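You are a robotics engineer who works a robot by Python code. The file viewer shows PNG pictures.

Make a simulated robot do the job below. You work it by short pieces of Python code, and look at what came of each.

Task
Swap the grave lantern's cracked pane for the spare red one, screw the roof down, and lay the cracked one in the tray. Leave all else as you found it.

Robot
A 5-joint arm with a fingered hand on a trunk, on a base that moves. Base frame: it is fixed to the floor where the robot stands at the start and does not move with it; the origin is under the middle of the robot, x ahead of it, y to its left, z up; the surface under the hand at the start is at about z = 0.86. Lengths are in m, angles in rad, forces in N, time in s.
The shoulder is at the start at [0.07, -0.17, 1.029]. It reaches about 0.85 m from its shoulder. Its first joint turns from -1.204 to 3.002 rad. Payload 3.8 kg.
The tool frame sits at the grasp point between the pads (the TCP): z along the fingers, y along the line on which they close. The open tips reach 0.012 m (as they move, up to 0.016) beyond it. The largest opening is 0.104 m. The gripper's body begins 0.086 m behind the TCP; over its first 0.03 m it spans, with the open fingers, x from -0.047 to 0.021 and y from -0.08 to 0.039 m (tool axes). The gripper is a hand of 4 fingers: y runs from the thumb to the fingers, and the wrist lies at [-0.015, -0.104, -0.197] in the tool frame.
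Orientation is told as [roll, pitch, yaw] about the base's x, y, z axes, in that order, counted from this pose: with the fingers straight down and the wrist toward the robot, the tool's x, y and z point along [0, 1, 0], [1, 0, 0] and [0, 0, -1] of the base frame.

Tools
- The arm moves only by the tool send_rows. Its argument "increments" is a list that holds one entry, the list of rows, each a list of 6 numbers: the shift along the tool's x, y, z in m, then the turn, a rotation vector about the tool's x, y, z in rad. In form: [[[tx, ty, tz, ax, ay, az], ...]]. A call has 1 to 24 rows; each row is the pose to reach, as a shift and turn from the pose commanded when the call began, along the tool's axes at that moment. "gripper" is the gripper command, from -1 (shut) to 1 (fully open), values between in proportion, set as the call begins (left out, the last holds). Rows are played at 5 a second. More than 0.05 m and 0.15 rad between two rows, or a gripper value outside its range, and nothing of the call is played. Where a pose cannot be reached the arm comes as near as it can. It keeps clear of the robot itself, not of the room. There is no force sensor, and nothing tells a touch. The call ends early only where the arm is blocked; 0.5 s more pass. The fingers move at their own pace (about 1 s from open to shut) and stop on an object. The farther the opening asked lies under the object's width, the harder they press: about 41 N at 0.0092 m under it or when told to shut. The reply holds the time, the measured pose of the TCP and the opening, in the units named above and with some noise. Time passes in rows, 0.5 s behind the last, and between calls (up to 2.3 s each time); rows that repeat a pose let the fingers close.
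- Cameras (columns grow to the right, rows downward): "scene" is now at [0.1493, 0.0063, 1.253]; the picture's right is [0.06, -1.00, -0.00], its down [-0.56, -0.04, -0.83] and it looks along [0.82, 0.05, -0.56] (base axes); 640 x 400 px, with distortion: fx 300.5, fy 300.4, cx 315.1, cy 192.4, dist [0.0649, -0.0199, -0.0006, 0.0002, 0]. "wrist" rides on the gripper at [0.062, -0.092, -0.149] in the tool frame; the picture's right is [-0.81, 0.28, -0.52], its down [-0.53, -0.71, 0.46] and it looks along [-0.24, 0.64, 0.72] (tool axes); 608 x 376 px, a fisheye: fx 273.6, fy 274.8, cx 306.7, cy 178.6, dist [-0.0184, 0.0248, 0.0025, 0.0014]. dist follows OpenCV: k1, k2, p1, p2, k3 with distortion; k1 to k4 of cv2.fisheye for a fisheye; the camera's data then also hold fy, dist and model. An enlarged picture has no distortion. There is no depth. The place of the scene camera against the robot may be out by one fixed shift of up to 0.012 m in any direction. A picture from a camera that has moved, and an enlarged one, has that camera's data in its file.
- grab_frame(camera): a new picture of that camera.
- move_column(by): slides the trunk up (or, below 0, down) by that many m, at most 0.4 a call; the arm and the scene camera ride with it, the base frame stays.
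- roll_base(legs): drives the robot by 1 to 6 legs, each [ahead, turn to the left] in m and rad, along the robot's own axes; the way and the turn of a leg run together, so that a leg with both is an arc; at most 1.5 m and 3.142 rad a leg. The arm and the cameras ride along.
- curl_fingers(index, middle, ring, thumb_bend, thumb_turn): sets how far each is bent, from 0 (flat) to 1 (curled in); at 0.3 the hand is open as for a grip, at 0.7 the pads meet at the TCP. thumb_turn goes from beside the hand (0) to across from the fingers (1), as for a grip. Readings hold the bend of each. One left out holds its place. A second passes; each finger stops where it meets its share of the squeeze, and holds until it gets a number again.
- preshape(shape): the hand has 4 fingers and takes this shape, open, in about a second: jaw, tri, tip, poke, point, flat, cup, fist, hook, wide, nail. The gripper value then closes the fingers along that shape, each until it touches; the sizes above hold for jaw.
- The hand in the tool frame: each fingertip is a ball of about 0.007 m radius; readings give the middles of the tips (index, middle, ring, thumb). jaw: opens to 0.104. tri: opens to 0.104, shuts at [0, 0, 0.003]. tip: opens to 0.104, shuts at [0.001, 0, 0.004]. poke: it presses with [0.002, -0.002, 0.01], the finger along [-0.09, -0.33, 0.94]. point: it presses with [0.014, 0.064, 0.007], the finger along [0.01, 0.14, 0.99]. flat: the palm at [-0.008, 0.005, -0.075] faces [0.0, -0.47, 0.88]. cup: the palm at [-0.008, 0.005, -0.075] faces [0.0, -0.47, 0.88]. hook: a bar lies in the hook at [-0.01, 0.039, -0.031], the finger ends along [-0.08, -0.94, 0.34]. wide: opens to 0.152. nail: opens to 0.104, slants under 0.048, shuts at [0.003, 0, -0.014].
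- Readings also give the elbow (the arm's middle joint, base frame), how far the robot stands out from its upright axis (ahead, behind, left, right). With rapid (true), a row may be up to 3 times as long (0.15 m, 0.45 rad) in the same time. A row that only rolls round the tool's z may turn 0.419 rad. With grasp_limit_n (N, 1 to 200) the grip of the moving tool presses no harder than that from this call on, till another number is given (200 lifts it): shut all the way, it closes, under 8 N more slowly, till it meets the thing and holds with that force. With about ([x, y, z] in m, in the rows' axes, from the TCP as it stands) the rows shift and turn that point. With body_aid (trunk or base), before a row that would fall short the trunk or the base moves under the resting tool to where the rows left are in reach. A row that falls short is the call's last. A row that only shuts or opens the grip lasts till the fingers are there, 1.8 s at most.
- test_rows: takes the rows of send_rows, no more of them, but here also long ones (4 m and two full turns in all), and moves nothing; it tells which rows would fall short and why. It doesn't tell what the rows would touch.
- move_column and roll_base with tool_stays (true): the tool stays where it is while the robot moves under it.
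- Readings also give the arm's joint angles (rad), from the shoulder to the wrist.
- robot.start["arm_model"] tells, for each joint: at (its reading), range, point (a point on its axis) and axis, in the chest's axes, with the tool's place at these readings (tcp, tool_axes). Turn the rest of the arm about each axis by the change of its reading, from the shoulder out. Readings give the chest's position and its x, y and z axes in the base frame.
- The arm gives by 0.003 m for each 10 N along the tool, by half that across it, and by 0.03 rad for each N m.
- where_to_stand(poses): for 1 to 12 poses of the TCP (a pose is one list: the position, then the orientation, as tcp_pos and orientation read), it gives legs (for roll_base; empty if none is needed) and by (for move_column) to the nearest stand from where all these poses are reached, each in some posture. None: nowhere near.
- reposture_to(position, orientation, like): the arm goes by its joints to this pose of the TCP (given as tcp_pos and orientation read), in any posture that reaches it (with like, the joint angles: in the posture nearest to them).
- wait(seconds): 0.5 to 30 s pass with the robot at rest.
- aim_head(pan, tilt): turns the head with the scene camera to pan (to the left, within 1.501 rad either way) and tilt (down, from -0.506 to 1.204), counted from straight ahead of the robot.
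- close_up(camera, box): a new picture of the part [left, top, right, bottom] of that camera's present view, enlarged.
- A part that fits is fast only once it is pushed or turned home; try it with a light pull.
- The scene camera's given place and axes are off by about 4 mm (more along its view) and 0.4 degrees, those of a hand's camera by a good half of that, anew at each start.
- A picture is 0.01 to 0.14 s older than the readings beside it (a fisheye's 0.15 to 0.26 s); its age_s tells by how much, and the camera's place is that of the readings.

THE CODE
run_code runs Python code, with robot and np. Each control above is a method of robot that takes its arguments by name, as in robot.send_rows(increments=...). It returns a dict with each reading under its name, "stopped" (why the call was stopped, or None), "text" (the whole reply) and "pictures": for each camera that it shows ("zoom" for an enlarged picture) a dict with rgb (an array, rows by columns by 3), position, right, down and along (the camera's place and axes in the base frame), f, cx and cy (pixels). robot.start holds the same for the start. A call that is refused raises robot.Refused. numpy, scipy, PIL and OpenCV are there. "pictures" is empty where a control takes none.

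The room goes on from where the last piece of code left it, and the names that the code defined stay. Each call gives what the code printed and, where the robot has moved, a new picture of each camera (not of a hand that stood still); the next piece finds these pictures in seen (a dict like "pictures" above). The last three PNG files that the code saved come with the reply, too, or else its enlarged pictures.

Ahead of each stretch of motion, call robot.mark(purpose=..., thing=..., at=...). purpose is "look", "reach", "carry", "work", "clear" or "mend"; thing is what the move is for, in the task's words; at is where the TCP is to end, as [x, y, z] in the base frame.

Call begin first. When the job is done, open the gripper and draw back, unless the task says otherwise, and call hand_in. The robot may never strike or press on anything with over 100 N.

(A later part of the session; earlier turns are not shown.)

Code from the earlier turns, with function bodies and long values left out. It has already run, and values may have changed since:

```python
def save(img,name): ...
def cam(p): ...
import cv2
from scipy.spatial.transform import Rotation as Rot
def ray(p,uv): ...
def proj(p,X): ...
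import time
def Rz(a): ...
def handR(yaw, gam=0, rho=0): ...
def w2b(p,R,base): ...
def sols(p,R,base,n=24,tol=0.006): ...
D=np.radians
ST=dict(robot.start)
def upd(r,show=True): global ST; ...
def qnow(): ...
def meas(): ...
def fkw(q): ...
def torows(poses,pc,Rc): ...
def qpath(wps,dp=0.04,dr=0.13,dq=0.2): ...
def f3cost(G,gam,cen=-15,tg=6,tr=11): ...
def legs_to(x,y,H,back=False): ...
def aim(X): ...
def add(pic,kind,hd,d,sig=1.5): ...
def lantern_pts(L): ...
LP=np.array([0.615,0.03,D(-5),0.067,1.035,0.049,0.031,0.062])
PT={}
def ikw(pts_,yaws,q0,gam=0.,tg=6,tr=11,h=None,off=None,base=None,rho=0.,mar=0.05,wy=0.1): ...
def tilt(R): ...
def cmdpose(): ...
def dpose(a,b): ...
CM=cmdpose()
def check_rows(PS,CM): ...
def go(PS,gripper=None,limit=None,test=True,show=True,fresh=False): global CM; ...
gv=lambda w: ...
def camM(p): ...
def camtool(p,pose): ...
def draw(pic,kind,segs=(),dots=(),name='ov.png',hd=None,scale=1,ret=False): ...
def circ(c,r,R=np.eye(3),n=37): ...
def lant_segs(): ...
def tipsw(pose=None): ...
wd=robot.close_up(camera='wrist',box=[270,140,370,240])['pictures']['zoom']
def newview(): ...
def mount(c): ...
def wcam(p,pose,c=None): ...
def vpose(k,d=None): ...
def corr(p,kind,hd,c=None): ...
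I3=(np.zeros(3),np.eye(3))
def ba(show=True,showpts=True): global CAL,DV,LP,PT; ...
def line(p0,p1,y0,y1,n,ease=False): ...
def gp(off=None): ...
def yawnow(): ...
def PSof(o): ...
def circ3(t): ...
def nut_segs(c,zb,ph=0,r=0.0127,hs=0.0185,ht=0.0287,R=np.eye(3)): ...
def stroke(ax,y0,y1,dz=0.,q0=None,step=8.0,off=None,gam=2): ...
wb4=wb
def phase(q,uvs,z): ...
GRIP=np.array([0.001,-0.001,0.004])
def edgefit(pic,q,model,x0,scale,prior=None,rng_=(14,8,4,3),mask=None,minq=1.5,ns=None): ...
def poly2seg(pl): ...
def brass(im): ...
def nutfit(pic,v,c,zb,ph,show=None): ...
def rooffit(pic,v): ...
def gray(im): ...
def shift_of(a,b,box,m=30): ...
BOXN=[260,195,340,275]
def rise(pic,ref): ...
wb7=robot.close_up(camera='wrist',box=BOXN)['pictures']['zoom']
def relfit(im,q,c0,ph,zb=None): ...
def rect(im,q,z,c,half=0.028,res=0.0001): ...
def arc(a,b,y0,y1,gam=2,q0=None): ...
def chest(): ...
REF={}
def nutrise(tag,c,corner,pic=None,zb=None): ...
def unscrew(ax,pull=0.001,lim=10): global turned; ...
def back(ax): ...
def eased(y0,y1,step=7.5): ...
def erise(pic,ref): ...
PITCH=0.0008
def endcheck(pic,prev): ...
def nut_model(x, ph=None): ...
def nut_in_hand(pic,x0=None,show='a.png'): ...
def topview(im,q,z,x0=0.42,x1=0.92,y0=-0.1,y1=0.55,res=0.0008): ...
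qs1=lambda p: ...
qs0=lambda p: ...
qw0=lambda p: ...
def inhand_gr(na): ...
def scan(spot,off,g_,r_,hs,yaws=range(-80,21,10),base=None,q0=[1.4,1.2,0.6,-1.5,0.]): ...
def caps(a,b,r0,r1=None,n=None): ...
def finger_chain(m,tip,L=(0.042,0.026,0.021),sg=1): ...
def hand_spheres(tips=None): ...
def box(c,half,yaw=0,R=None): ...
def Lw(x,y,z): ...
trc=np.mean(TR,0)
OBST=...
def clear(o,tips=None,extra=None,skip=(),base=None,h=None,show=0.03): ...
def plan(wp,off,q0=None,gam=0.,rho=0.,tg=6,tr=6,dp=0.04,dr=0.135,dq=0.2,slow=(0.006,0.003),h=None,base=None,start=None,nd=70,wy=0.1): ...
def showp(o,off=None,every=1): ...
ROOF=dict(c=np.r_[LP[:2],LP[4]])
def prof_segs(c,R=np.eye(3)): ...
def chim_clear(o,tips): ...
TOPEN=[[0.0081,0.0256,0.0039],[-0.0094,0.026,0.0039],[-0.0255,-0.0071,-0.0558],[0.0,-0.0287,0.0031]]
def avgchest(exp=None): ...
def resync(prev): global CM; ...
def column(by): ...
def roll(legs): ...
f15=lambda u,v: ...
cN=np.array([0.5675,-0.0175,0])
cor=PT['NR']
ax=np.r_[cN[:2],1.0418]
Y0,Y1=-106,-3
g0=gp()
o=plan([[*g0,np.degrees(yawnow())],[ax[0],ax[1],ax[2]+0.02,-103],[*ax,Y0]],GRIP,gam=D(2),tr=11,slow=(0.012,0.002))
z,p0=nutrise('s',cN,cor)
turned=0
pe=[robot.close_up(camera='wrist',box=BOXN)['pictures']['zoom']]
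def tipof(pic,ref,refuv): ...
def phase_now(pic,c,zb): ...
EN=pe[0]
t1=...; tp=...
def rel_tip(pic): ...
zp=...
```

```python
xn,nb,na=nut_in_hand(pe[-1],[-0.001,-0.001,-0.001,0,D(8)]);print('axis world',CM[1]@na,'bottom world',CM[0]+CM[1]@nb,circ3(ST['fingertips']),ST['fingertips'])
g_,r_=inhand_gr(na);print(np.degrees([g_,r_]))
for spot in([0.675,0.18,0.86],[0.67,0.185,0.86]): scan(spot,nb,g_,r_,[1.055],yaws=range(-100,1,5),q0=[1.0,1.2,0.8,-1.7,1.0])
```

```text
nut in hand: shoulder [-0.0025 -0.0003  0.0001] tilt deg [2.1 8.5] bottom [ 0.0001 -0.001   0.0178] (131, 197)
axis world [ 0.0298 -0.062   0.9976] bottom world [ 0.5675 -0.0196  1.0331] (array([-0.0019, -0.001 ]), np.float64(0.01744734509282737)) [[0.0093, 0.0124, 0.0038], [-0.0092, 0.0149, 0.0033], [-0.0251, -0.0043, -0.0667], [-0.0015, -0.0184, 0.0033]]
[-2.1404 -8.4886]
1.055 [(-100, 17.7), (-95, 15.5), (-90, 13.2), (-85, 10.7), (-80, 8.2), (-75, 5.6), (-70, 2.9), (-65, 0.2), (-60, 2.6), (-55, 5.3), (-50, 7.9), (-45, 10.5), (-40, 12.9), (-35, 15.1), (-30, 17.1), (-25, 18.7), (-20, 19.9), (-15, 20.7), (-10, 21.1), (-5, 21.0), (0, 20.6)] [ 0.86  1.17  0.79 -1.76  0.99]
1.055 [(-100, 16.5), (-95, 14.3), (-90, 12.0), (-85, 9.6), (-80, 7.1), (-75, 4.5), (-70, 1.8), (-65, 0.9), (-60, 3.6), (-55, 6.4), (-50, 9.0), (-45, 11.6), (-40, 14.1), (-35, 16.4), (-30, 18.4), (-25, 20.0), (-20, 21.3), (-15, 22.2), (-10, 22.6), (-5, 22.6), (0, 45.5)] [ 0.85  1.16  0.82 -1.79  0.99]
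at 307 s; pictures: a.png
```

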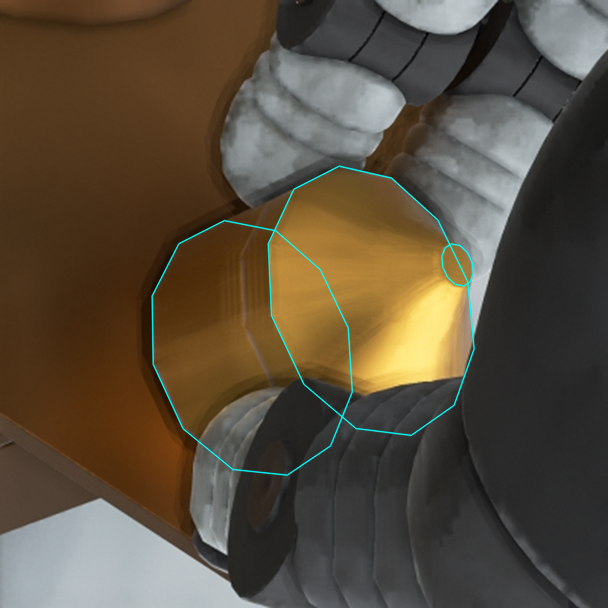

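```python
OBST.pop('nutNR');OBST['studFL']=box(np.r_[PT['finFL'][:2],1.036],[0.003,0.003,0.007]);OBST['studNR']=box(np.r_[cN[:2],1.036],[0.003,0.003,0.007])
b0=gp(nb)
o=plan([[*b0,-3],[b0[0]-0.0003,b0[1]+0.0012,1.05,-3],[0.563,0.015,1.075,-8],[0.585,0.10,1.075,-22],[0.655,0.175,1.01,-45],[0.675,0.18,0.92,-60],[0.675,0.18,0.8603,-64.5]],nb,gam=[D(2),D(2),0,0,g_,g_,g_],rho=[0,0,0,0,r_,r_,r_],tr=10,nd=160,slow=(0.002,0.002))
showp(o,nb);print(o[-1]['R']@na);held=[np.r_[nb+na*0.011,0.0125]]
clear(o,extra=held,skip=('chimney',));print(chim_clear(o,ST['fingertips']))
```

```text
0 [ 0.5674 -0.0195  1.0369] [-2.9 -0.8 -5.2] [ 1.92  1.52  0.74 -1.75 -0.73] 0.0
1 [ 0.5673 -0.019   1.045 ] [-2.8 -1.5 -6.2] [ 1.91  1.51  0.76 -1.75 -0.74] 0.0
2 [ 0.5661 -0.0127  1.0602] [-3.5 -2.5 -6.5] [ 1.91  1.5   0.81 -1.78 -0.71] 0.0
3 [0.563  0.0166 1.075 ] [-8.2 -1.4 -1.5] [ 1.89  1.47  0.87 -1.87 -0.56] 0.0
4 [0.5681 0.0506 1.075 ] [-13.3   2.9   1.6] [ 1.82  1.44  0.88 -1.93 -0.39] 0.0
5 [0.5742 0.0718 1.075 ] [-16.4   4.9   5.4] [ 1.82  1.41  0.87 -1.96 -0.28] 0.0004
6 [0.5769 0.0796 1.075 ] [-17.3   5.4  12.8] [ 1.91  1.4   0.82 -1.96 -0.23] 0.0008
7 [0.5809 0.0902 1.075 ] [-18.6   6.9  19.9] [ 1.99  1.4   0.77 -1.96 -0.15] 0.0011
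8 [0.589  0.1078 1.0743] [-21.3  10.3  25.1] [ 2.03  1.38  0.73 -1.96 -0.04] 0.0012
9 [0.6014 0.1261 1.068 ] [-25.9  12.5  19. ] [ 1.88  1.35  0.75 -1.96  0.06] 0.0012
10 [0.6109 0.1374 1.0612] [-29.6  11.9  11.7] [ 1.73  1.32  0.8  -1.96  0.12] 0.0011
11 [0.6161 0.1428 1.0566] [-31.9   9.8   5.6] [ 1.62  1.31  0.85 -1.96  0.16] 0.0011
12 [0.6165 0.1432 1.056 ] [-32.5   6.4  -1.1] [ 1.49  1.32  0.92 -1.96  0.16] 0.0011
13 [0.6169 0.1439 1.0556] [-32.7   2.9  -7.8] [ 1.35  1.33  1.01 -1.96  0.15] 0.0011
14 [0.6173 0.1446 1.0555] [-32.5  -0.6 -14.4] [ 1.21  1.34  1.1  -1.96  0.15] 0.001
15 [0.6177 0.1448 1.0556] [-31.9  -4.1 -21. ] [ 1.09  1.35  1.17 -1.96  0.15] 0.001
16 [0.6207 0.1478 1.053 ] [-32.1  -6.4 -23.7] [ 1.02  1.35  1.21 -1.96  0.2 ] 0.001
17 [0.6241 0.1513 1.0499] [-34.   -3.2 -17. ] [ 1.13  1.33  1.14 -1.96  0.21] 0.0008
18 [0.6266 0.1536 1.0475] [-35.4   0.5 -10.6] [ 1.25  1.31  1.06 -1.96  0.22] 0.0002
19 [0.6461 0.17   1.0252] [-41.3  -1.2  -8.6] [ 1.17  1.28  1.05 -1.92  0.4 ] 0.0
20 [0.661  0.1767 0.9945] [-48.4  -2.5  -7. ] [ 1.08  1.26  1.01 -1.88  0.58] 0.0
21 [0.671  0.1792 0.9571] [-55.1  -2.5  -6.1] [ 1.    1.24  0.95 -1.84  0.74] 0.0
22 [0.675  0.18   0.9189] [-60.1  -2.4  -6.5] [ 0.94  1.21  0.89 -1.81  0.86] 0.0
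23 [0.675 0.18  0.892] [-62.5  -2.2  -7.5] [ 0.9   1.19  0.85 -1.79  0.93] 0.0
24 [0.675  0.18   0.8767] [-63.6  -2.2  -8. ] [ 0.88  1.18  0.82 -1.78  0.96] 0.0
25 [0.675 0.18  0.868] [-64.1  -2.2  -8.3] [ 0.87  1.17  0.81 -1.77  0.97] 0.0
26 [0.675  0.18   0.8631] [-64.4  -2.1  -8.5] [ 0.86  1.17  0.8  -1.76  0.98] 0.0
27 [0.675  0.18   0.8603] [-64.5  -2.1  -8.6] [ 0.86  1.17  0.79 -1.76  0.98] 0.0
[0.0014 0.0006 1.    ]
clear {'table': (-0.0012, 'held', 27), 'body': (0.0104, 'held', 0), 'roof': (0.0069, 'held', 0), 'trayN': (0.0214, 'thumb', 27), 'trayR': (0.0162, 'thumb', 27), 'nutFL': (0.0279, 'finger0', 24), 'studNR': (-0.0076, 'held', 0)}
[(6, 'finger0'), (5, 'finger0'), (7, 'finger0'), (4, 'finger0'), (0, 'finger1'), (1, 'finger1'), (3, 'finger1'), (6, 'finger1'), (13, 'finger1'), (27, 'finger1'), (40, 'finger2'), (49, 'finger2'), (56, 'finger1'), (61, 'finger1'), (66, 'finger1'), (70, 'finger1'), (73, 'finger1'), (71, 'finger1'), (68, 'finger1'), (78, 'finger1'), (82, 'finger1'), (79, 'palm'), (82, 'palm'), (91, 'palm'), (99, 'palm'), (104, 'palm'), (107, 'palm'), (109, 'palm')]
at 307 s; pictures: none, as the robot has not moved
```

```python
o=plan([[*b0,-3],[b0[0]-0.0003,b0[1]+0.0012,1.048,-3],[0.568,-0.012,1.072,-22],[0.588,0.025,1.105,-42],[0.64,0.105,1.095,-58],[0.672,0.172,1.02,-63],[0.675,0.18,0.92,-64],[0.675,0.18,0.8603,-64.5]],nb,gam=[D(2),D(2),D(2),0,0,g_,g_,g_],rho=[0,0,0,0,0,r_,r_,r_],tr=10,nd=160,slow=(0.002,0.002),dp=0.045)
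showp(o,nb);print(o[-1]['R']@na)
clear(o,extra=held,skip=('chimney',));print([c[0] for c in chim_clear(o,ST['fingertips'])])
```

```text
0 [ 0.5674 -0.0193  1.0371] [-2.9 -0.8 -5.1] [ 1.92  1.52  0.74 -1.75 -0.73] 0.0
1 [ 0.5672 -0.0187  1.0456] [-2.8 -1.5 -6.2] [ 1.91  1.51  0.76 -1.76 -0.74] 0.0
2 [ 0.5673 -0.0168  1.0575] [-6.6 -2.2 -6.3] [ 1.88  1.51  0.8  -1.76 -0.66] 0.0
3 [ 0.5675 -0.0149  1.0645] [-14.2  -2.4  -4.5] [ 1.81  1.52  0.83 -1.76 -0.51] 0.0
4 [ 0.568  -0.0121  1.0718] [-21.7  -2.7  -2.9] [ 1.75  1.52  0.86 -1.77 -0.35] 0.0
5 [ 0.5713 -0.0041  1.0848] [-29.2  -3.9  -1. ] [ 1.68  1.52  0.91 -1.78 -0.19] 0.0
6 [0.5791 0.0098 1.0987] [-36.4  -5.5   1.8] [ 1.61  1.51  0.97 -1.8  -0.02] 0.0001
7 [0.5908 0.0298 1.1049] [-43.7  -5.9   4.8] [ 1.54  1.49  1.   -1.82  0.17] 0.0
8 [0.6088 0.0568 1.103 ] [-50.6  -5.3   8. ] [ 1.46  1.46  1.02 -1.84  0.37] 0.0
9 [0.6312 0.0902 1.0982] [-56.6  -4.8  11.7] [ 1.38  1.42  1.04 -1.85  0.57] 0.0001
10 [0.6513 0.127  1.0836] [-60.3  -4.7  12.6] [ 1.29  1.37  1.07 -1.87  0.73] 0.0001
11 [0.6651 0.1563 1.0535] [-62.   -4.5  10.1] [ 1.19  1.32  1.07 -1.88  0.83] 0.0001
12 [0.6724 0.173  1.0136] [-63.   -4.3   5.8] [ 1.09  1.28  1.04 -1.88  0.89] 0.0
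13 [0.6743 0.178  0.9693] [-63.5  -3.2   0.6] [ 1.01  1.25  0.97 -1.87  0.91] 0.0
14 [0.675  0.18   0.9249] [-63.9  -2.6  -3.9] [ 0.94  1.22  0.9  -1.83  0.94] 0.0
15 [0.675  0.18   0.8944] [-64.2  -2.3  -6.4] [ 0.9   1.2   0.85 -1.8   0.96] 0.0
16 [0.675  0.18   0.8776] [-64.4  -2.2  -7.6] [ 0.88  1.18  0.82 -1.78  0.97] 0.0
17 [0.675  0.18   0.8684] [-64.4  -2.2  -8.1] [ 0.87  1.17  0.81 -1.77  0.98] 0.0
18 [0.675  0.18   0.8632] [-64.5  -2.1  -8.4] [ 0.86  1.17  0.8  -1.76  0.98] 0.0
19 [0.675  0.18   0.8603] [-64.5  -2.1  -8.6] [ 0.86  1.17  0.79 -1.76  0.98] 0.0
[0.0014 0.0006 1.    ]
clear {'table': (-0.0012, 'held', 19), 'body': (0.0106, 'held', 0), 'roof': (0.0071, 'held', 0), 'trayN': (0.0214, 'thumb', 19), 'trayR': (0.0162, 'thumb', 19), 'nutFL': (0.0281, 'finger0', 19), 'studNR': (-0.0074, 'held', 0)}
[6, 5, 10, 15, 19, 23, 28, 27, 23, 28, 46, 65, 72, 74, 78, 89, 98, 104, 107, 109]
at 307 s; pictures: none, as the robot has not moved
```

```python
robot.mark(purpose='carry',thing='near roof finial',at=[float(v) for v in o[-1]['p']])
r=go(PSof(o[:3]));print(r['fingertips'])
wb=robot.close_up(camera='wrist',box=BOXN)['pictures']['zoom'];xn,nb,na=nut_in_hand(wb,xn)
```

```text
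t 308.1 tcp [0.5704, -0.0154, 1.0762] ori [-6.3 -2.2 -6.5] w 0.0166 q [ 1.874  1.51   0.798 -1.756 -0.66 ] chest [-0.1212, 0.4448, 1.0561] hd 49.69 stopped None
meas-cmd (array([ 0.0026, -0.0004,  0.0009]), array([-0.01,  0.01,  0.08])) tilt [-6.5 -2.2 -6.3]
[[0.0097, 0.0132, 0.0042], [-0.0084, 0.0163, 0.0034], [-0.0251, -0.0043, -0.0667], [-0.0008, -0.0168, 0.0018]]
nut in hand: shoulder [-0.0023  0.0017  0.0004] tilt deg [4.3 3.8] bottom [-0.0011  0.0004  0.0183] (109, 191)
at 308 s; pictures: scene, wrist, a.png
```

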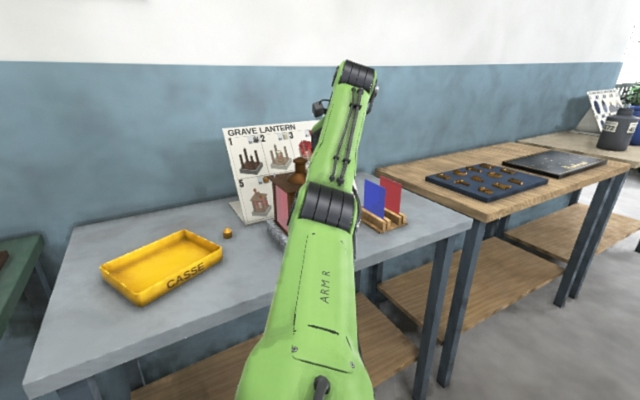

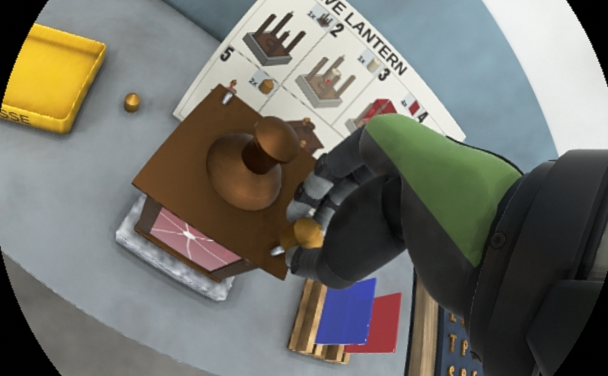

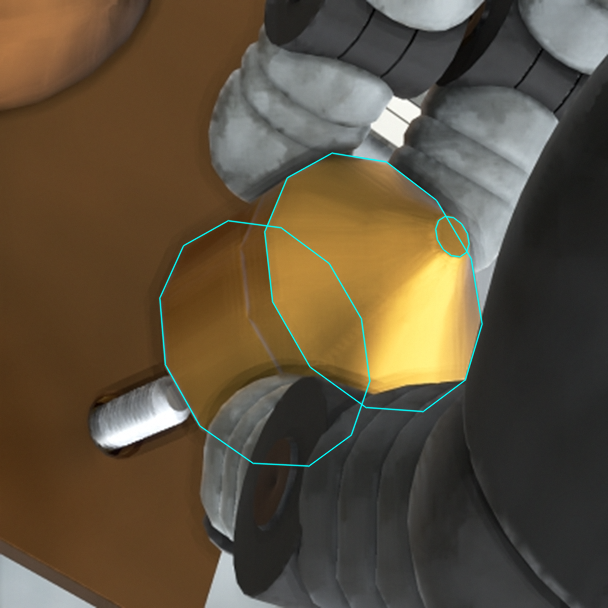

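```python
g_,r_=inhand_gr(na);print(np.degrees([g_,r_]));scan([0.675,0.18,0.86],nb,g_,r_,[1.055],yaws=range(-90,-50,3),q0=[1.0,1.2,0.8,-1.7,1.0])
b0=gp(nb);YE=-70
o=plan([[*b0,-6.5],[0.569,-0.011,1.074,-22],[0.588,0.025,1.105,-42],[0.64,0.105,1.095,-58],[0.672,0.172,1.02,-66],[0.675,0.18,0.92,YE],[0.675,0.18,0.8603,YE]],nb,gam=[D(2),D(2),0,0,g_,g_,g_],rho=[0,0,0,0,r_,r_,r_],tr=10,nd=160,slow=(0.01,0.002),dp=0.045)
showp(o,nb,4);print(o[-1]['R']@na);held=[np.r_[nb+na*0.011,0.0125]]
res=clear(o,extra=held,skip=('chimney',));cc=[c[0] for c in chim_clear(o,ST['fingertips'])];print(cc)
assert min(cc)>8 and (o[-1]['R']@na)[2]>0.997 and all(v[0]>0.008 for k,v in res.items() if k not in('table',))
r=go(PSof(o));newview()
wb=robot.close_up(camera='wrist',box=BOXN)['pictures']['zoom'];xn2,nb2,na2=nut_in_hand(wb,xn);print(CM[0]+CM[1]@nb2,CM[1]@na2)
```

```text
[-4.2491 -3.7825]
1.055 [(-90, 9.5), (-87, 7.9), (-84, 6.3), (-81, 4.6), (-78, 2.9), (-75, 1.2), (-72, 0.5), (-69, 2.2), (-66, 3.9), (-63, 5.7), (-60, 7.4), (-57, 9.1), (-54, 10.8), (-51, 12.5)] [ 0.82  1.17  0.84 -1.79  1.15]
0 [ 0.5686 -0.0164  1.0636] [-12.7  -2.5  -4.9] [ 1.82  1.51  0.83 -1.76 -0.54] 0.0
4 [0.5858 0.0212 1.1045] [-40.9  -5.9   3.8] [ 1.57  1.5   1.   -1.82  0.1 ] 0.0001
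8 [0.658  0.1409 1.0715] [-62.4  -4.9  12.3] [ 1.23  1.35  1.08 -1.88  0.81] 0.0
12 [0.675  0.18   0.9156] [-70.   -4.3  -1.3] [ 0.89  1.22  0.93 -1.85  1.08] 0.0
16 [0.675 0.18  0.863] [-70.   -4.3  -5.2] [ 0.82  1.17  0.84 -1.79  1.11] 0.0
17 [0.675  0.18   0.8603] [-70.   -4.3  -5.4] [ 0.82  1.17  0.84 -1.79  1.11] 0.0
[0.0259 0.0095 0.9996]
clear {'table': (-0.0012, 'held', 17), 'trayN': (0.0208, 'thumb', 17), 'trayR': (0.0136, 'thumb', 17), 'nutFL': (0.029, 'finger0', 17), 'studNR': (0.0191, 'held', 0)}
[14, 16, 20, 25, 29, 26, 25, 37, 56, 74, 70, 76, 82, 93, 101, 106, 109, 110]
t 312.2 tcp [0.6779, 0.1812, 0.8775] ori [ -5.   -4.5 -69.9] w 0.0168 q [ 0.815  1.169  0.838 -1.782  1.115] chest [-0.1207, 0.4449, 1.0551] hd 49.69 stopped None
meas-cmd (array([ 0.0008, -0.0014, -0.0009]), array([-0.09, -0.38,  0.13])) tilt [-69.9  -4.5  -5. ]
view 15 cam-cmd (array([-0.0008, -0.001 , -0.0005]), array([ 0.02, -0.22,  0.1 ])) meas-cmd (array([ 0.0008, -0.0014, -0.0009]), array([-0.09, -0.38,  0.13])) fk-cmd (array([0.0011, 0.0001, 0.0003]), array([-0.08, -0.25,  0.17]))
nut in hand: shoulder [-0.0012  0.0012 -0.0005] tilt deg [3.4 2. ] bottom [-0.0005  0.0001  0.0174] (121, 193)
[0.6755 0.1806 0.8611] [0.0491 0.0342 0.9982]
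at 312 s; pictures: scene, wrist, a.png
```

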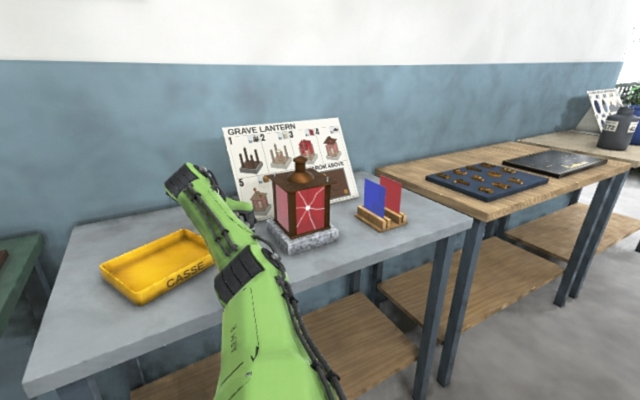

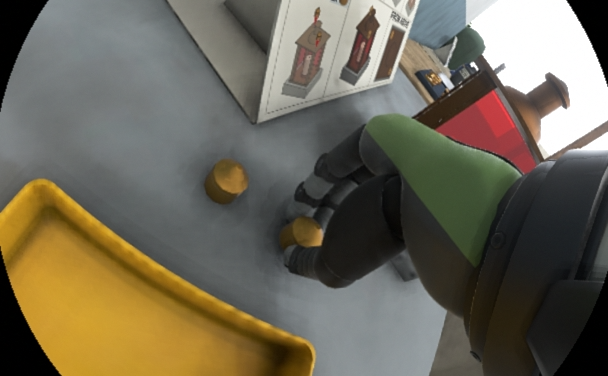

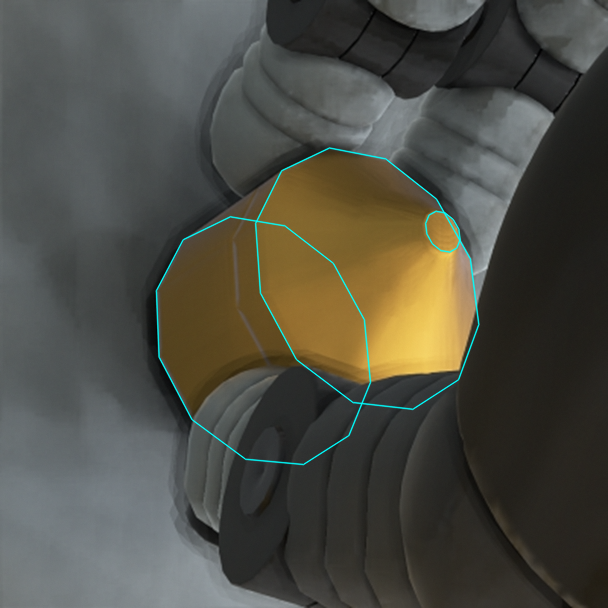

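```python
SPOT_NR=CM[0]+CM[1]@nb2;POSE_NR=CM;OBST['nutNR']=box(SPOT_NR+[0,0,0.014],[0.012,0.012,0.015])
LR=Rz(LP[2]);LC=np.r_[LP[:2],0];LY=np.degrees(LP[2])
paneC=Lw(-0.0505,0,1.008)
def stand(d): b=paneC-LR@[d,-0.1545,0];return (b[0],b[1])
redC=(PT['redN']+PT['redF'])/2;redYaw=np.degrees(np.arctan2(*(PT['redF']-PT['redN'])[1::-1]));print(redC,redYaw)
def normal(s): return [x.round(2) for x in s if x[0]>-0.3 and x[1]<1.9]
for d in(0.62,0.66):
    b=stand(d);print('STAND',d,b)
    for hd in range(0,60,5):
        s=normal(sols(redC-[0,0,0.016],handR(D(redYaw-90)),(b[0],b[1],D(hd))))
        if s: print(' rack',hd,s)
    for hd in(LY,0,5,10):
        for yw in(5,10,15,20,25,30,35):
            s=normal(sols([0.548,0.218,0.903],handR(D(yw)),(b[0],b[1],D(hd)),n=10))
            if s: print(' roof put',hd,yw,s)
c_,A_,h_=chest()
for yw in range(-130,60,10):
    s=sols([0.548,0.218,0.903],handR(D(yw)),(c_[0],c_[1],h_),n=12)
    if s: print('roof put from here',yw,[x.round(2) for x in s])
```

```text
[ 0.561  -0.2479  0.9883] -5.013928675759934
STAND 0.62 (np.float64(-0.030300785220384152), np.float64(0.2455934167147929))
 rack 15 [array([ 0.48,  0.74,  0.96, -1.54,  1.53,  1.4 ])]
 roof put -5.496678977503352 20 [array([ 0.39, -0.27,  0.96, -0.77, -0.42,  1.47])]
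 roof put -5.496678977503352 30 [array([ 0.48, -0.36,  1.62, -1.55, -0.54,  1.25])]
 roof put 0 20 [array([ 0.32, -0.22,  1.36, -1.07, -0.35,  1.4 ])]
 roof put 5 20 [array([ 0.39, -0.16,  1.77, -1.53, -0.25,  1.27])]
 roof put 10 15 [array([ 0.29, -0.06,  1.75, -1.4 , -0.09,  1.31])]
STAND 0.66 (np.float64(-0.07011685530762646), np.float64(0.24942493897204407))
 rack 20 [array([ 0.59,  0.81,  0.73, -1.45,  1.5 ,  1.38]), array([ 0.82,  0.98,  1.1 , -1.95,  1.25,  1.16])]
 rack 25 [array([ 0.61,  0.83,  0.4 , -1.18,  1.54,  1.44])]
 rack 30 [array([ 0.68,  0.88,  0.12, -1.  ,  1.54,  1.46])]
 rack 50 [array([ 1.07,  1.7 ,  0.75, -1.97,  0.92,  0.96])]
 rack 55 [array([ 1.07,  1.8 ,  0.65, -1.91,  0.89,  0.95])]
 roof put -5.496678977503352 25 [array([ 1.05, -0.35,  1.52, -1.98, -0.28,  1.01])]
roof put from here 0 [array([-1.07,  1.47,  1.39, -0.3 ,  2.22,  1.39])]
roof put from here 10 [array([-0.96,  1.38,  1.31, -0.14,  1.95,  1.39])]
roof put from here 20 [array([-0.92,  1.34,  1.24,  0.02,  1.76,  1.39])]
roof put from here 30 [array([-0.91,  1.34,  1.16,  0.2 ,  1.62,  1.39])]
roof put from here 40 [array([-0.91,  1.36,  1.1 ,  0.37,  1.5 ,  1.37])]
roof put from here 50 [array([-0.93,  1.4 ,  1.03,  0.54,  1.4 ,  1.36])]
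at 312 s; pictures: none, as the robot has not moved
```

```python
PH,PW,PTH=0.122,0.088,0.004
ZF=0.863   # tray floor
def lay_pose(phi,eps,depth=0.017,shift=0.0):
    u=np.array([np.cos(D(phi)),np.sin(D(phi)),0]);bot=np.r_[trc[:2],ZF+0.002]-u*(PH/2+shift)
    R=handR(D(phi),D(90-eps));return bot-R[:,2]*(PH-depth+0.004),R,bot
TPIN=[[0.006,0.008,0.004],[-0.011,0.008,0.004],[-0.027,0.009,0],[0,-0.009,0.003]]
t0=time.time()
for d in(0.62,0.65):
  b=stand(d)
  for phi,sh in((20,0.012),(110,0.025),(-70,0.025),(-160,0.012)):
    p,R,bot=lay_pose(phi,27,shift=sh)
    res=clear([dict(p=p,R=R)],tips=TPIN,show=0);print(d,phi,p.round(3),{k:v[:2] for k,v in res.items() if v[0]<0.02})
    for hd in(-5.5,5,15,25,35,50,65,80):
        s=sols(p,R,(b[0],b[1],D(hd)),n=16)
        if s: print('    ',hd,[x.round(2) for x in s])
print(time.time()-t0)
```

```text
0.62 20 [0.704 0.37  0.914] {'table': (0.0142, 'finger2'), 'trayF': (-0.005, 'finger2')}
0.62 110 [0.677 0.372 0.914] {'table': (0.0142, 'finger2'), 'trayL': (0.0182, 'palm')}
     65 [array([ 0.74,  0.6 ,  0.55, -1.54, -1.25,  1.36])]
0.62 -70 [0.685 0.352 0.914] {'table': (0.0142, 'finger2'), 'trayR': (0.0182, 'palm')}
     50 [array([-0.85,  2.41,  0.24,  1.94, -1.63,  0.84]), array([-1.02,  2.21,  1.01,  1.05, -1.87,  1.15])]
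0.62 -160 [0.658 0.354 0.914] {'table': (0.0142, 'finger2'), 'trayN': (-0.005, 'finger2')}
0.65 20 [0.704 0.37  0.914] {'table': (0.0142, 'finger2'), 'trayF': (-0.005, 'finger2')}
0.65 110 [0.677 0.372 0.914] {'table': (0.0142, 'finger2'), 'trayL': (0.0182, 'palm')}
     65 [array([ 0.83,  0.69,  0.69, -1.75, -1.35,  1.26]), array([ 0.87,  0.73,  0.86, -1.95, -1.41,  1.19])]
0.65 -70 [0.685 0.352 0.914] {'table': (0.0142, 'finger2'), 'trayR': (0.0182, 'palm')}
     50 [array([-0.92,  2.34,  0.43,  1.69, -1.72,  0.94]), array([-0.99,  2.26,  0.75,  1.33, -1.82,  1.07])]
0.65 -160 [0.658 0.354 0.914] {'table': (0.0142, 'finger2'), 'trayN': (-0.005, 'finger2')}
2.3902547359466553
at 312 s; pictures: none, as the robot has not moved
```

```python
SP=stand(0.64);BP=(SP[0],SP[1],D(LY));print(BP)
clear([dict(p=CM[0]+[0,0,z],R=CM[1]) for z in np.arange(0,0.21,0.01)],tips=TOPEN)
for h in(1.22,1.25,1.28):
    print(h,[(y,round(float(np.hypot(*a['er'][:2])+a['ep']*2000),1),a['q'][1].round(2)) for y in range(18,36,2) for a in ikw([[0.548,0.215,0.903]],[D(y)],[0.5,-0.3,1.5,-1.5,-0.4],0,6,6,h=h,off=GRIP,base=BP,mar=0.02)])
HP=1.26
chimG=np.r_[LP[:2],LP[4]+0.035]
for z in(0,0.03,0.085): print(ikw([chimG+[0,0,z]],[D(LY)],[0.9,0,1.2,-1.5,0],0,6,6,h=HP,off=GRIP,base=BP)[0]['q'])
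for z in(0,0.07,0.14): print(ikw([paneC+[0,0,z]],[D(LY)],[0.9,0,1.2,-1.5,0],0,6,6,h=HP,base=BP)[0]['q'])
qpre=ikw([chimG+[0,0,0.085]],[D(LY)],[0.9,0,1.2,-1.5,0],0,6,6,h=HP,off=GRIP,base=BP)[0]['q']
QP=qpath([qnow(),(qnow()+qpre)/2+[0.08,0,0.05,0,0],qpre],dp=0.048,dr=0.14);dh=HP-chest()[0][2]
oo=[dict(p=fkw(q)[0]+[0,0,dh],R=fkw(q)[1],q=q) for q in QP];showp(oo,None,3);clear(oo,tips=TOPEN,h=HP,show=0.06);
```

```text
(np.float64(-0.050208820264005305), np.float64(0.24750917784341847), np.float64(-0.09593514608258882))
clear {'table': (0.0063, 'thumb', 0), 'stone': (0.0291, 'finger1', 0), 'trayN': (0.0147, 'thumb', 0), 'trayR': (0.0055, 'thumb', 0), 'nutNR': (0.0025, 'finger0', 1)}
1.22 [(18, 6.4, np.float64(-0.33)), (20, 5.2, np.float64(-0.34)), (22, 3.9, np.float64(-0.34)), (24, 2.7, np.float64(-0.34)), (26, 1.5, np.float64(-0.34)), (28, 0.3, np.float64(-0.34)), (30, 0.9, np.float64(-0.34)), (32, 2.0, np.float64(-0.35)), (34, 3.2, np.float64(-0.35))]
1.25 [(18, 5.9, np.float64(-0.33)), (20, 4.7, np.float64(-0.33)), (22, 3.4, np.float64(-0.33)), (24, 2.2, np.float64(-0.33)), (26, 1.0, np.float64(-0.33)), (28, 0.2, np.float64(-0.34)), (30, 1.3, np.float64(-0.34)), (32, 2.5, np.float64(-0.34)), (34, 3.6, np.float64(-0.34))]
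1.28 [(18, 5.3, np.float64(-0.32)), (20, 4.0, np.float64(-0.32)), (22, 2.8, np.float64(-0.32)), (24, 1.6, np.float64(-0.33)), (26, 0.4, np.float64(-0.33)), (28, 0.7, np.float64(-0.33)), (30, 1.9, np.float64(-0.33)), (32, 3.0, np.float64(-0.33)), (34, 4.1, np.float64(-0.33))]
[ 0.9548  0.0015  1.3929 -1.7019 -0.0014]
[ 1.0156  0.0015  1.3861 -1.7559 -0.0015]
[ 1.1371  0.0015  1.3475 -1.8388 -0.0016]
[ 0.7184 -0.0001  1.6462 -1.7188  0.0001]
[ 0.8621 -0.0001  1.6606 -1.8769  0.0001]
[ 0.9783 -0.0001  1.7053 -1.9571  0.    ]
Traceback (most recent call last):
  File "code69", line 12, in <module>
    oo=[dict(p=fkw(q)[0]+[0,0,dh],R=fkw(q)[1],q=q) for q in QP];showp(oo,None,3);clear(oo,tips=TOPEN,h=HP,show=0.06);
                                                                ~~~~~^^^^^^^^^^^
  File "code52", line 69, in showp
    if i%every==0 or i==len(o)-1: print(i,(a['p']+a['R']@off).round(4),tilt(a['R']).round(1),a['q'].round(2),round(float(a['ep']),4))
                                                                                                                         ~^^^^^^
KeyError: 'ep'
at 312 s; pictures: none, as the robot has not moved
```

```python
def showp(o,off=None,every=1):
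    off=np.zeros(3) if off is None else off
    for i,a in enumerate(o):
        if i%every==0 or i==len(o)-1: print(i,(a['p']+a['R']@off).round(4),tilt(a['R']).round(1),a['q'].round(2),round(float(a.get('ep',0)),4))
HP=1.31
for z in(0,0.07,0.14): print(ikw([paneC+[0,0,z]],[D(LY)],[0.9,0,1.2,-1.5,0],0,6,6,h=HP,base=BP)[0]['q'])
print([(y,round(float(np.hypot(*a['er'][:2])+a['ep']*2000),1),a['q'].round(2)) for y in (24,26,28) for a in ikw([[0.548,0.215,0.903]],[D(y)],[0.5,-0.3,1.5,-1.5,-0.4],0,6,6,h=HP,off=GRIP,base=BP,mar=0.02)])
qpre=ikw([chimG+[0,0,0.075]],[D(LY)],[0.9,0,1.2,-1.5,0],0,6,6,h=HP,off=GRIP,base=BP)[0]['q']
QP=qpath([qnow(),(qnow()+qpre)/2+[0.08,0,0.05,0,0],qpre],dp=0.048,dr=0.14);dh=HP-chest()[0][2]
oo=[dict(p=fkw(q)[0]+[0,0,dh],R=fkw(q)[1],q=q) for q in QP];showp(oo,None,3);res=clear(oo,tips=TOPEN,h=HP,show=0.06)
assert min(v[0] for v in res.values())>0.04
robot.mark(purpose='clear',thing='near roof finial',at=[float(v) for v in CM[0]+[0,0,dh]])
go([CM],gripper=gv(0.036))
column(dh)
robot.mark(purpose='reach',thing='lantern roof',at=[float(v) for v in chimG])
QP=qpath([qnow(),(qnow()+qpre)/2+[0.08,0,0.05,0,0],qpre],dp=0.048,dr=0.14)
go([fkw(q) for q in QP],gripper=gv(0.062))
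c_,A_,h_=chest()
def route(back_,BP):
    c,A,h=chest();p1=c[:2]-back_*np.array([np.cos(h),np.sin(h)]);d=np.array(BP[:2])-p1;a=np.arctan2(d[1],d[0]);t=2*(BP[2]-a);L=np.linalg.norm(d)*(t/2)/np.sin(t/2)
    print('turning point',p1);return [[-back_,0],[0,(BP[2]-t)-h],[L,t]]
lg=route(0.19,BP);print(lg)
```

```text
[ 0.6317 -0.0001  1.6046 -1.5906  0.0001]
[ 0.757  -0.0001  1.6555 -1.7667  0.0001]
[ 0.9071 -0.0001  1.6554 -1.9167  0.0001]
[(24, 1.0, array([ 0.46, -0.32,  1.44, -1.33, -0.45])), (26, 0.2, array([ 0.47, -0.32,  1.43, -1.34, -0.49])), (28, 1.4, array([ 0.48, -0.32,  1.43, -1.35, -0.52]))]
0 [0.6874 0.2265 1.1258] [-63.3  -2.3  -5.4] [ 0.84  1.11  0.88 -1.78  1.06] 0.0
3 [0.699  0.3617 1.1157] [-43.2   2.4  -4.4] [ 0.92  0.92  0.99 -1.77  0.88] 0.0
6 [0.6839 0.4969 1.1171] [-22.4   4.7  -2.5] [ 0.97  0.73  1.09 -1.77  0.69] 0.0
9 [0.6392 0.6254 1.1163] [-0.8  5.4 -1.5] [ 0.99  0.52  1.19 -1.76  0.49] 0.0
12 [0.5693 0.7421 1.121 ] [21.   4.4 -0.5] [ 1.    0.3   1.28 -1.76  0.29] 0.0
15 [0.4789 0.8428 1.1361] [42.6  1.4 -0. ] [ 1.    0.08  1.36 -1.75  0.07] 0.0
16 [0.4449 0.872  1.1433] [49.7  0.  -0.1] [ 1.01  0.    1.39 -1.75 -0.  ] 0.0
clear {}
t 313.8 tcp [0.6775, 0.1816, 0.878] ori [ -5.3  -4.4 -69.9] w 0.0381 q [ 0.817  1.169  0.84  -1.784  1.115] chest [-0.1208, 0.4449, 1.0551] hd 49.69 stopped None
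meas-cmd (array([ 0.0004, -0.001 , -0.0004]), array([-0.13, -0.09,  0.1 ])) tilt [-69.9  -4.4  -5.3]
t 317.2 tcp [0.6786, 0.1823, 1.1323] ori [ -5.3  -4.4 -69.9] w 0.0381 q [ 0.815  1.169  0.838 -1.784  1.115] chest [-0.1216, 0.4442, 1.3107] hd 49.69 stopped None
chest from tool [-0.1207  0.4433  1.3099] 49.79 read [-0.1216  0.4442  1.3107] 49.69
t 321.7 tcp [0.4432, 0.8721, 1.1446] ori [ 0.   0.1 49.7] w 0.0602 q [ 1.005  0.     1.393 -1.754 -0.002] chest [-0.1216, 0.4443, 1.3107] hd 49.69 stopped None
meas-cmd (array([-0.0016,  0.0017,  0.001 ]), array([0.03, 0.12, 0.04])) tilt [49.7  0.1 -0. ]
turning point [-0.244   0.2988]
[[-0.19, 0], [0, np.float64(-1.2886313068252973)], [np.float64(0.20133465187929547), np.float64(0.3253957766668099)]]
at 322 s; pictures: scene, wrist
```

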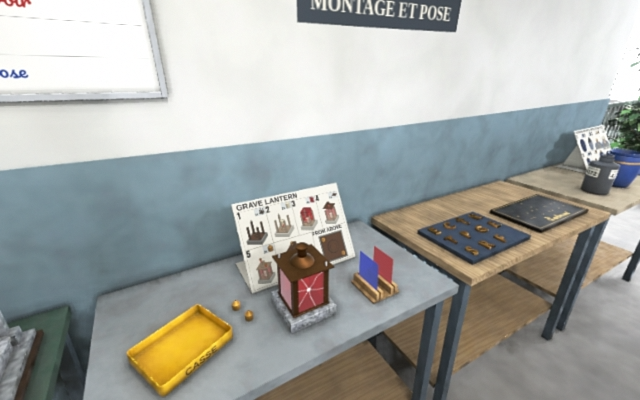

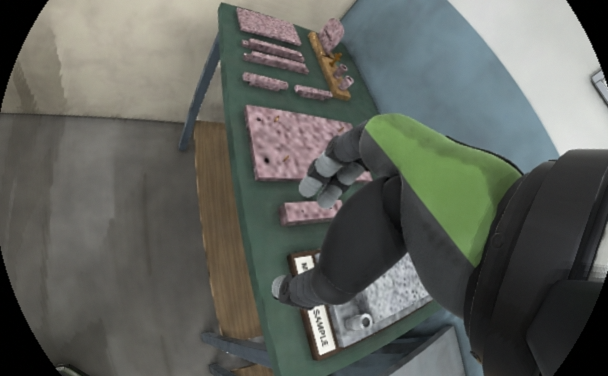

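```python
roll(lg);aim([0.6,0.03,1.0]);v16=newview();H2=chest()[2]
print(gp())
wa=robot.close_up(camera='wrist',box=[185,140,425,376])['pictures']['zoom']
sa=robot.close_up(camera='scene',box=[262,105,382,245])['pictures']['zoom']
draw(wa,'w',lant_segs()[:1]+prof_segs(ROOF['c'])[::2],[],hd=v16,scale=1.5,name='a.png');draw(sa,'s',lant_segs()[:1],tipsw(),name='b.png',scale=1.5)
```

```text
t 328.0 tcp [0.6223, 0.0272, 1.1428] ori [-0.1  0.1 -5.6] w 0.0602 q [ 1.004  0.002  1.395 -1.752 -0.002] chest [-0.05, 0.2488, 1.3086] hd 49.69 stopped None
chest from tool [-0.0526  0.2469  1.3103] -5.53 read [-0.05    0.2488  1.3086] -5.53
view 16 cam-cmd (array([0.0002, 0.0009, 0.0011]), array([ 0.01,  0.11, -0.01])) meas-cmd (array([0.0007, 0.0017, 0.0015]), array([-0.01,  0.01, -0.08])) fk-cmd (array([-0.0001,  0.0005,  0.0004]), array([-0.04, -0.06, -0.  ]))
[0.6198 0.0266 1.1396]
at 330 s; pictures: scene, wrist, a.png, b.png
```

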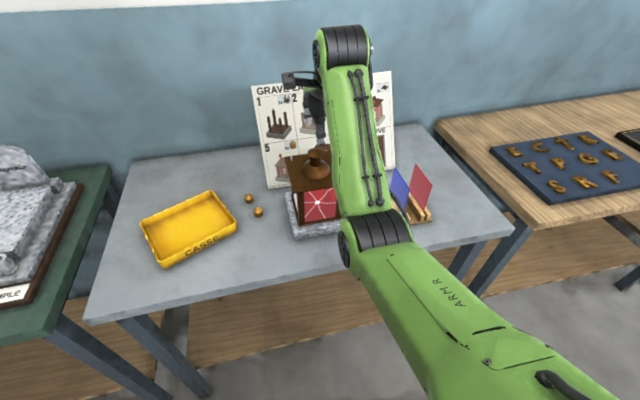

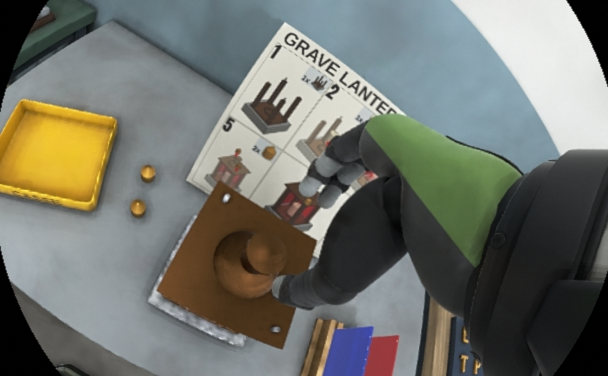

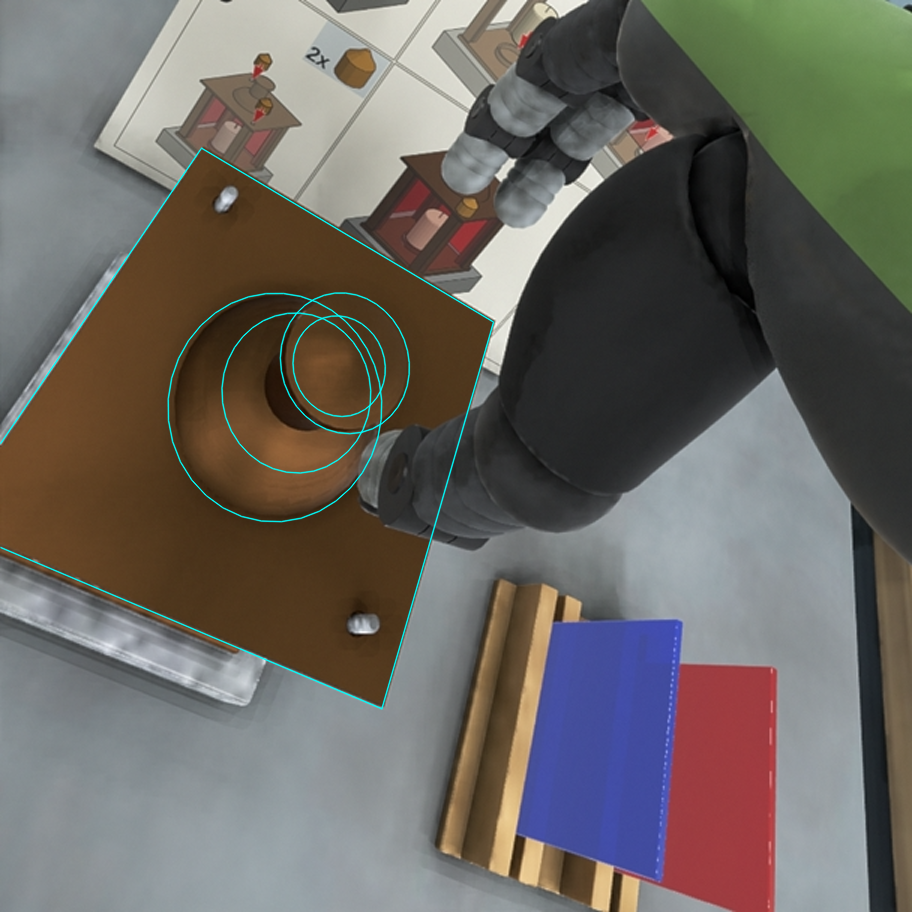

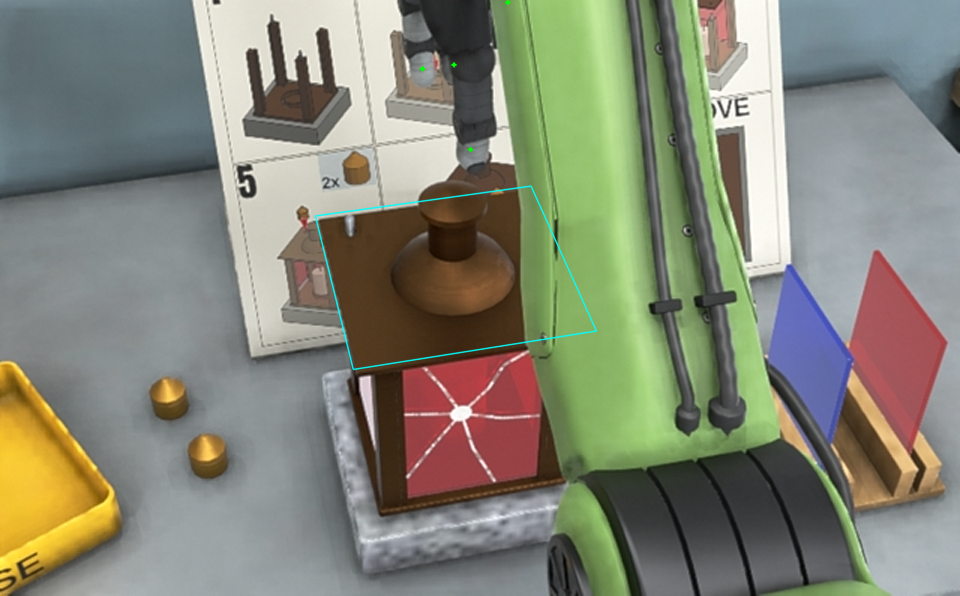

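```python
def onx(pic,uv,x):
    o,d=ray(wcam(pic,I3),uv);return o+d*(x-o[0])/d[0]
print('thumb IP (on nut)',onx(wb,(267,470),0.0095),'(open .038)',onx(wb7,(232,572),0.0095),'open .06',onx(wa,f15(400,470),0.0095))
print('index DIP (.042)',onx(wd,(223,217),0.018),'PIP',onx(wd,(343,71),0.019),'tip',[0.0091,0.0279,0.0043])
print('index DIP on nut',onx({**cam(wb4)},(279,40),0.018))
print(ST['fingertips'])
for t in([0.0091,0.0279,0.0043],[0.0088,0.0119,0.0035]): print(np.array(finger_chain([0.011,0.027,-0.061],t)))
print(np.array(finger_chain([0.004,-0.04,-0.098],[-0.0008,-0.0168,0.0018],L=(0.055,0.034,0.022),sg=-1)))
wb_=robot.close_up(camera='wrist',box=[205,215,305,315])['pictures']['zoom']
PROF=np.array([[0.035,0],[0.0315,0.008],[0.024,0.0155],[0.0137,0.020],[0.0137,0.048],[0.019,0.048],[0.019,0.0525],[0.003,0.060],[0,0.060]])
draw(wb_,'w',prof_segs(ROOF['c']),[],hd=v16,name='a.png')
```

```text
thumb IP (on nut) [ 0.0095 -0.0285 -0.0176] (open .038) [ 0.0095 -0.0366 -0.0174] open .06 [ 0.0095 -0.0465 -0.0189]
index DIP (.042) [ 0.018   0.0331 -0.0114] PIP [ 0.019   0.0396 -0.0346] tip [0.0091, 0.0279, 0.0043]
index DIP on nut [ 0.018   0.0185 -0.0108]
[[0.0084, 0.0383, 0.0026], [-0.0088, 0.038, 0.0023], [-0.0252, -0.0066, -0.0564], [0.0004, -0.0389, 0.0029]]
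[[ 0.011   0.027  -0.061 ]
 [ 0.0101  0.0547 -0.0295]
 [ 0.0096  0.0469 -0.0047]
 [ 0.0091  0.0279  0.0043]]
[[ 0.011   0.027  -0.061 ]
 [ 0.01    0.0457 -0.0234]
 [ 0.0093  0.0323 -0.0011]
 [ 0.0088  0.0118  0.0037]]
[[ 0.004  -0.04   -0.098 ]
 [ 0.0017 -0.0475 -0.0435]
 [ 0.0004 -0.0336 -0.0125]
 [-0.0008 -0.0168  0.0018]]
at 330 s; pictures: a.png
```

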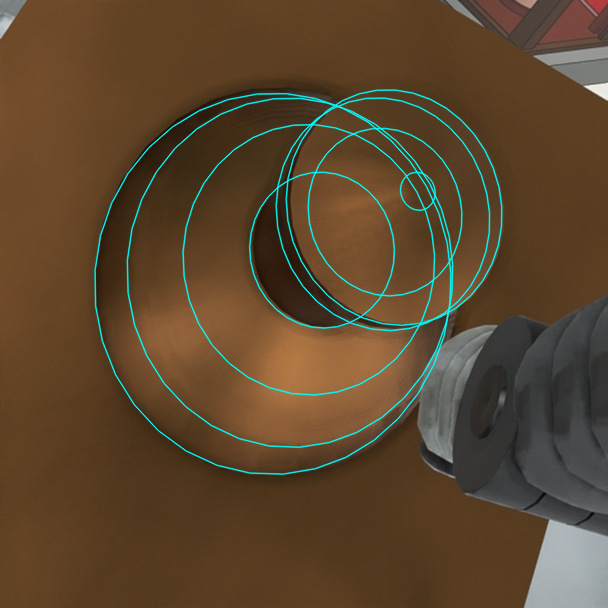

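```python
def hand_spheres(tips=None):
    tips=np.array(ST['fingertips'] if tips is None else tips);S=[];N=[]
    for k,(mx,t) in enumerate(zip((0.011,-0.011,-0.032),tips[:3])):
        c=finger_chain([mx,0.027,-0.072],t,L=(0.040,0.024,0.0165));s=caps(c[0],c[1],0.0105)+caps(c[1],c[2],0.0095)+caps(c[2],c[3],0.009,0.007);S+=s;N+=['finger%d'%k]*len(s)
    c=finger_chain([0.004,-0.04,-0.098],tips[3],L=(0.052,0.033,0.0226),sg=-1)
    s=caps(c[0],c[1],0.02,0.015)+caps(c[1],c[2],0.012)+caps(c[2],c[3],0.011,0.007);S+=s;N+=['thumb']*len(s)
    for x in(0.004,-0.013,-0.03): s=caps([x,0.022,-0.076],[x,-0.05,-0.125],0.017,0.022);S+=s;N+=['palm']*len(s)
    s=caps([-0.015,-0.062,-0.14],[-0.015,-0.104,-0.197],0.04,0.048);S+=s;N+=['wrist']*len(s)
    s=caps([0.062,-0.092,-0.149],[0.066,-0.102,-0.162],0.022)+caps([0.06,-0.1,-0.16],[0.02,-0.07,-0.15],0.009);S+=s;N+=['camera']*len(s)
    return np.array(S),N
print(np.array(finger_chain([0.011,0.027,-0.072],[0.0091,0.0279,0.0043],L=(0.040,0.024,0.0165))),np.array(finger_chain([0.004,-0.04,-0.098],[-0.0008,-0.0168,0.0018],L=(0.052,0.033,0.0226),sg=-1)))
def roof_model(x):
    R=Rot.from_rotvec([x[3],x[4],0]).as_matrix()@Rz(x[5]);h=LP[3];return np.array([[-h,h,0],[-h,-h,0],[h,-h,0],[h,h,0],[-h,h,0]])@R.T+x[:3]
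def roof_fit(pic,pose,x0,prior=(0.01,0.01,0.0006,0.003,0.003,0.1),rg=(14,8,4,3),name=None):
    q=wcam(pic,pose);x,sc=edgefit(pic,q,lambda x:poly2seg([roof_model(x)]),x0,[1e-4]*3+[1e-3]*3,prior=np.array(prior)/3,rng_=rg,minq=3)
    print('roof',x[:3],np.degrees(x[3:]).round(2),sc)
    if name:
        im=pic['rgb'].copy();cv2.polylines(im,[(proj(q,roof_model(x))*16).round().astype(np.int32)],False,(0,255,255),1,cv2.LINE_AA,4);save(im,name)
    return x
wr0=robot.close_up(camera='wrist',box=[145,170,335,360])['pictures']['zoom']
xr0=roof_fit(wr0,CM,[LP[0],LP[1],LP[4],0,0,LP[2]])
GR=np.array([0.0003,-0.0012,0.0035]);chimG=np.r_[xr0[:2],LP[4]+0.030];g0=gp(GR)
o=plan([[*g0,np.degrees(yawnow())],[*(chimG+[0,0,0.04]),LY],[*chimG,LY]],GR,slow=(0.012,0.003));showp(o,GR);print([c[0] for c in chim_clear(o,ST['fingertips'])])
go(PSof(o));r=go([CM,CM],gripper=-1,limit=25);print(r['fingertips'],circ3(r['fingertips']));v17=newview()
BOXR=[170,130,400,360]
wr1=robot.close_up(camera='wrist',box=BOXR)['pictures']['zoom'];xr1=roof_fit(wr1,CM,xr0,name='a.png');POSE_ROOF=CM
sa=robot.close_up(camera='scene',box=[270,125,376,191])['pictures']['zoom'];save(sa['rgb'],'b.png')
```

```text
[[ 0.011   0.027  -0.072 ]
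 [ 0.0101  0.0394 -0.034 ]
 [ 0.0096  0.0359 -0.0102]
 [ 0.0091  0.0279  0.0042]] [[ 0.004  -0.04   -0.098 ]
 [ 0.0017 -0.0433 -0.0461]
 [ 0.0004 -0.0315 -0.0153]
 [-0.0008 -0.0168  0.0019]]
roof [0.6206 0.0268 1.0306] [ 0.01 -2.04 -5.4 ] (171, 228)
0 [0.6202 0.0264 1.1238] [-5.5  0.  -0.2] [ 0.97  0.    1.39 -1.72 -0.  ] 0.0
1 [0.6206 0.0268 1.0967] [-5.5  0.  -0.1] [ 0.92  0.    1.39 -1.67 -0.  ] 0.0
2 [0.6206 0.0268 1.0792] [-5.5  0.  -0.1] [ 0.89  0.    1.39 -1.63 -0.  ] 0.0
3 [0.6206 0.0268 1.0689] [-5.5  0.  -0.1] [ 0.87  0.    1.38 -1.61 -0.  ] 0.0
4 [0.6206 0.0268 1.0629] [-5.5  0.  -0.1] [ 0.86  0.    1.38 -1.6  -0.  ] 0.0
5 [0.6206 0.0268 1.0593] [-5.5  0.  -0.1] [ 0.85  0.    1.38 -1.59 -0.  ] 0.0
[40, 18, 13, 14, 13, 10]
t 331.7 tcp [0.6222, 0.0264, 1.0635] ori [-0.1  0.  -5.6] w 0.0602 q [ 0.855  0.002  1.379 -1.588 -0.002] chest [-0.0505, 0.2487, 1.3092] hd -5.53 stopped None
meas-cmd (array([0.0004, 0.    , 0.0007]), array([ 0.01, -0.  , -0.12])) tilt [-5.6  0.  -0.1]
t 334.4 tcp [0.6217, 0.0269, 1.0634] ori [-0.1  0.  -5.5] w 0.02 q [ 0.853  0.     1.381 -1.588 -0.002] chest [-0.0508, 0.2487, 1.3092] hd -5.53 stopped None
meas-cmd (array([-0.0001,  0.0005,  0.0006]), array([ 0.01, -0.  , -0.  ])) tilt [-5.5 -0.  -0.1]
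[[0.0081, 0.0169, 0.0043], [-0.0101, 0.0166, 0.0031], [-0.0253, -0.0071, -0.0618], [0.0002, -0.0178, 0.0022]] (array([-0.0007,  0.0007]), np.float64(0.018485756514683024))
view 17 cam-cmd (array([0.0011, 0.0009, 0.0002]), array([ 0.03, -0.1 ,  0.05])) meas-cmd (array([-0.0001,  0.0005,  0.0006]), array([ 0.01, -0.  , -0.  ])) fk-cmd (array([-0.0002,  0.0008, -0.0003]), array([ 0.04, -0.02,  0.06]))
roof [0.618  0.0273 1.0317] [ 1.17 -2.03 -5.39] (165, 252)
at 334 s; pictures: scene, wrist, a.png, b.png
```

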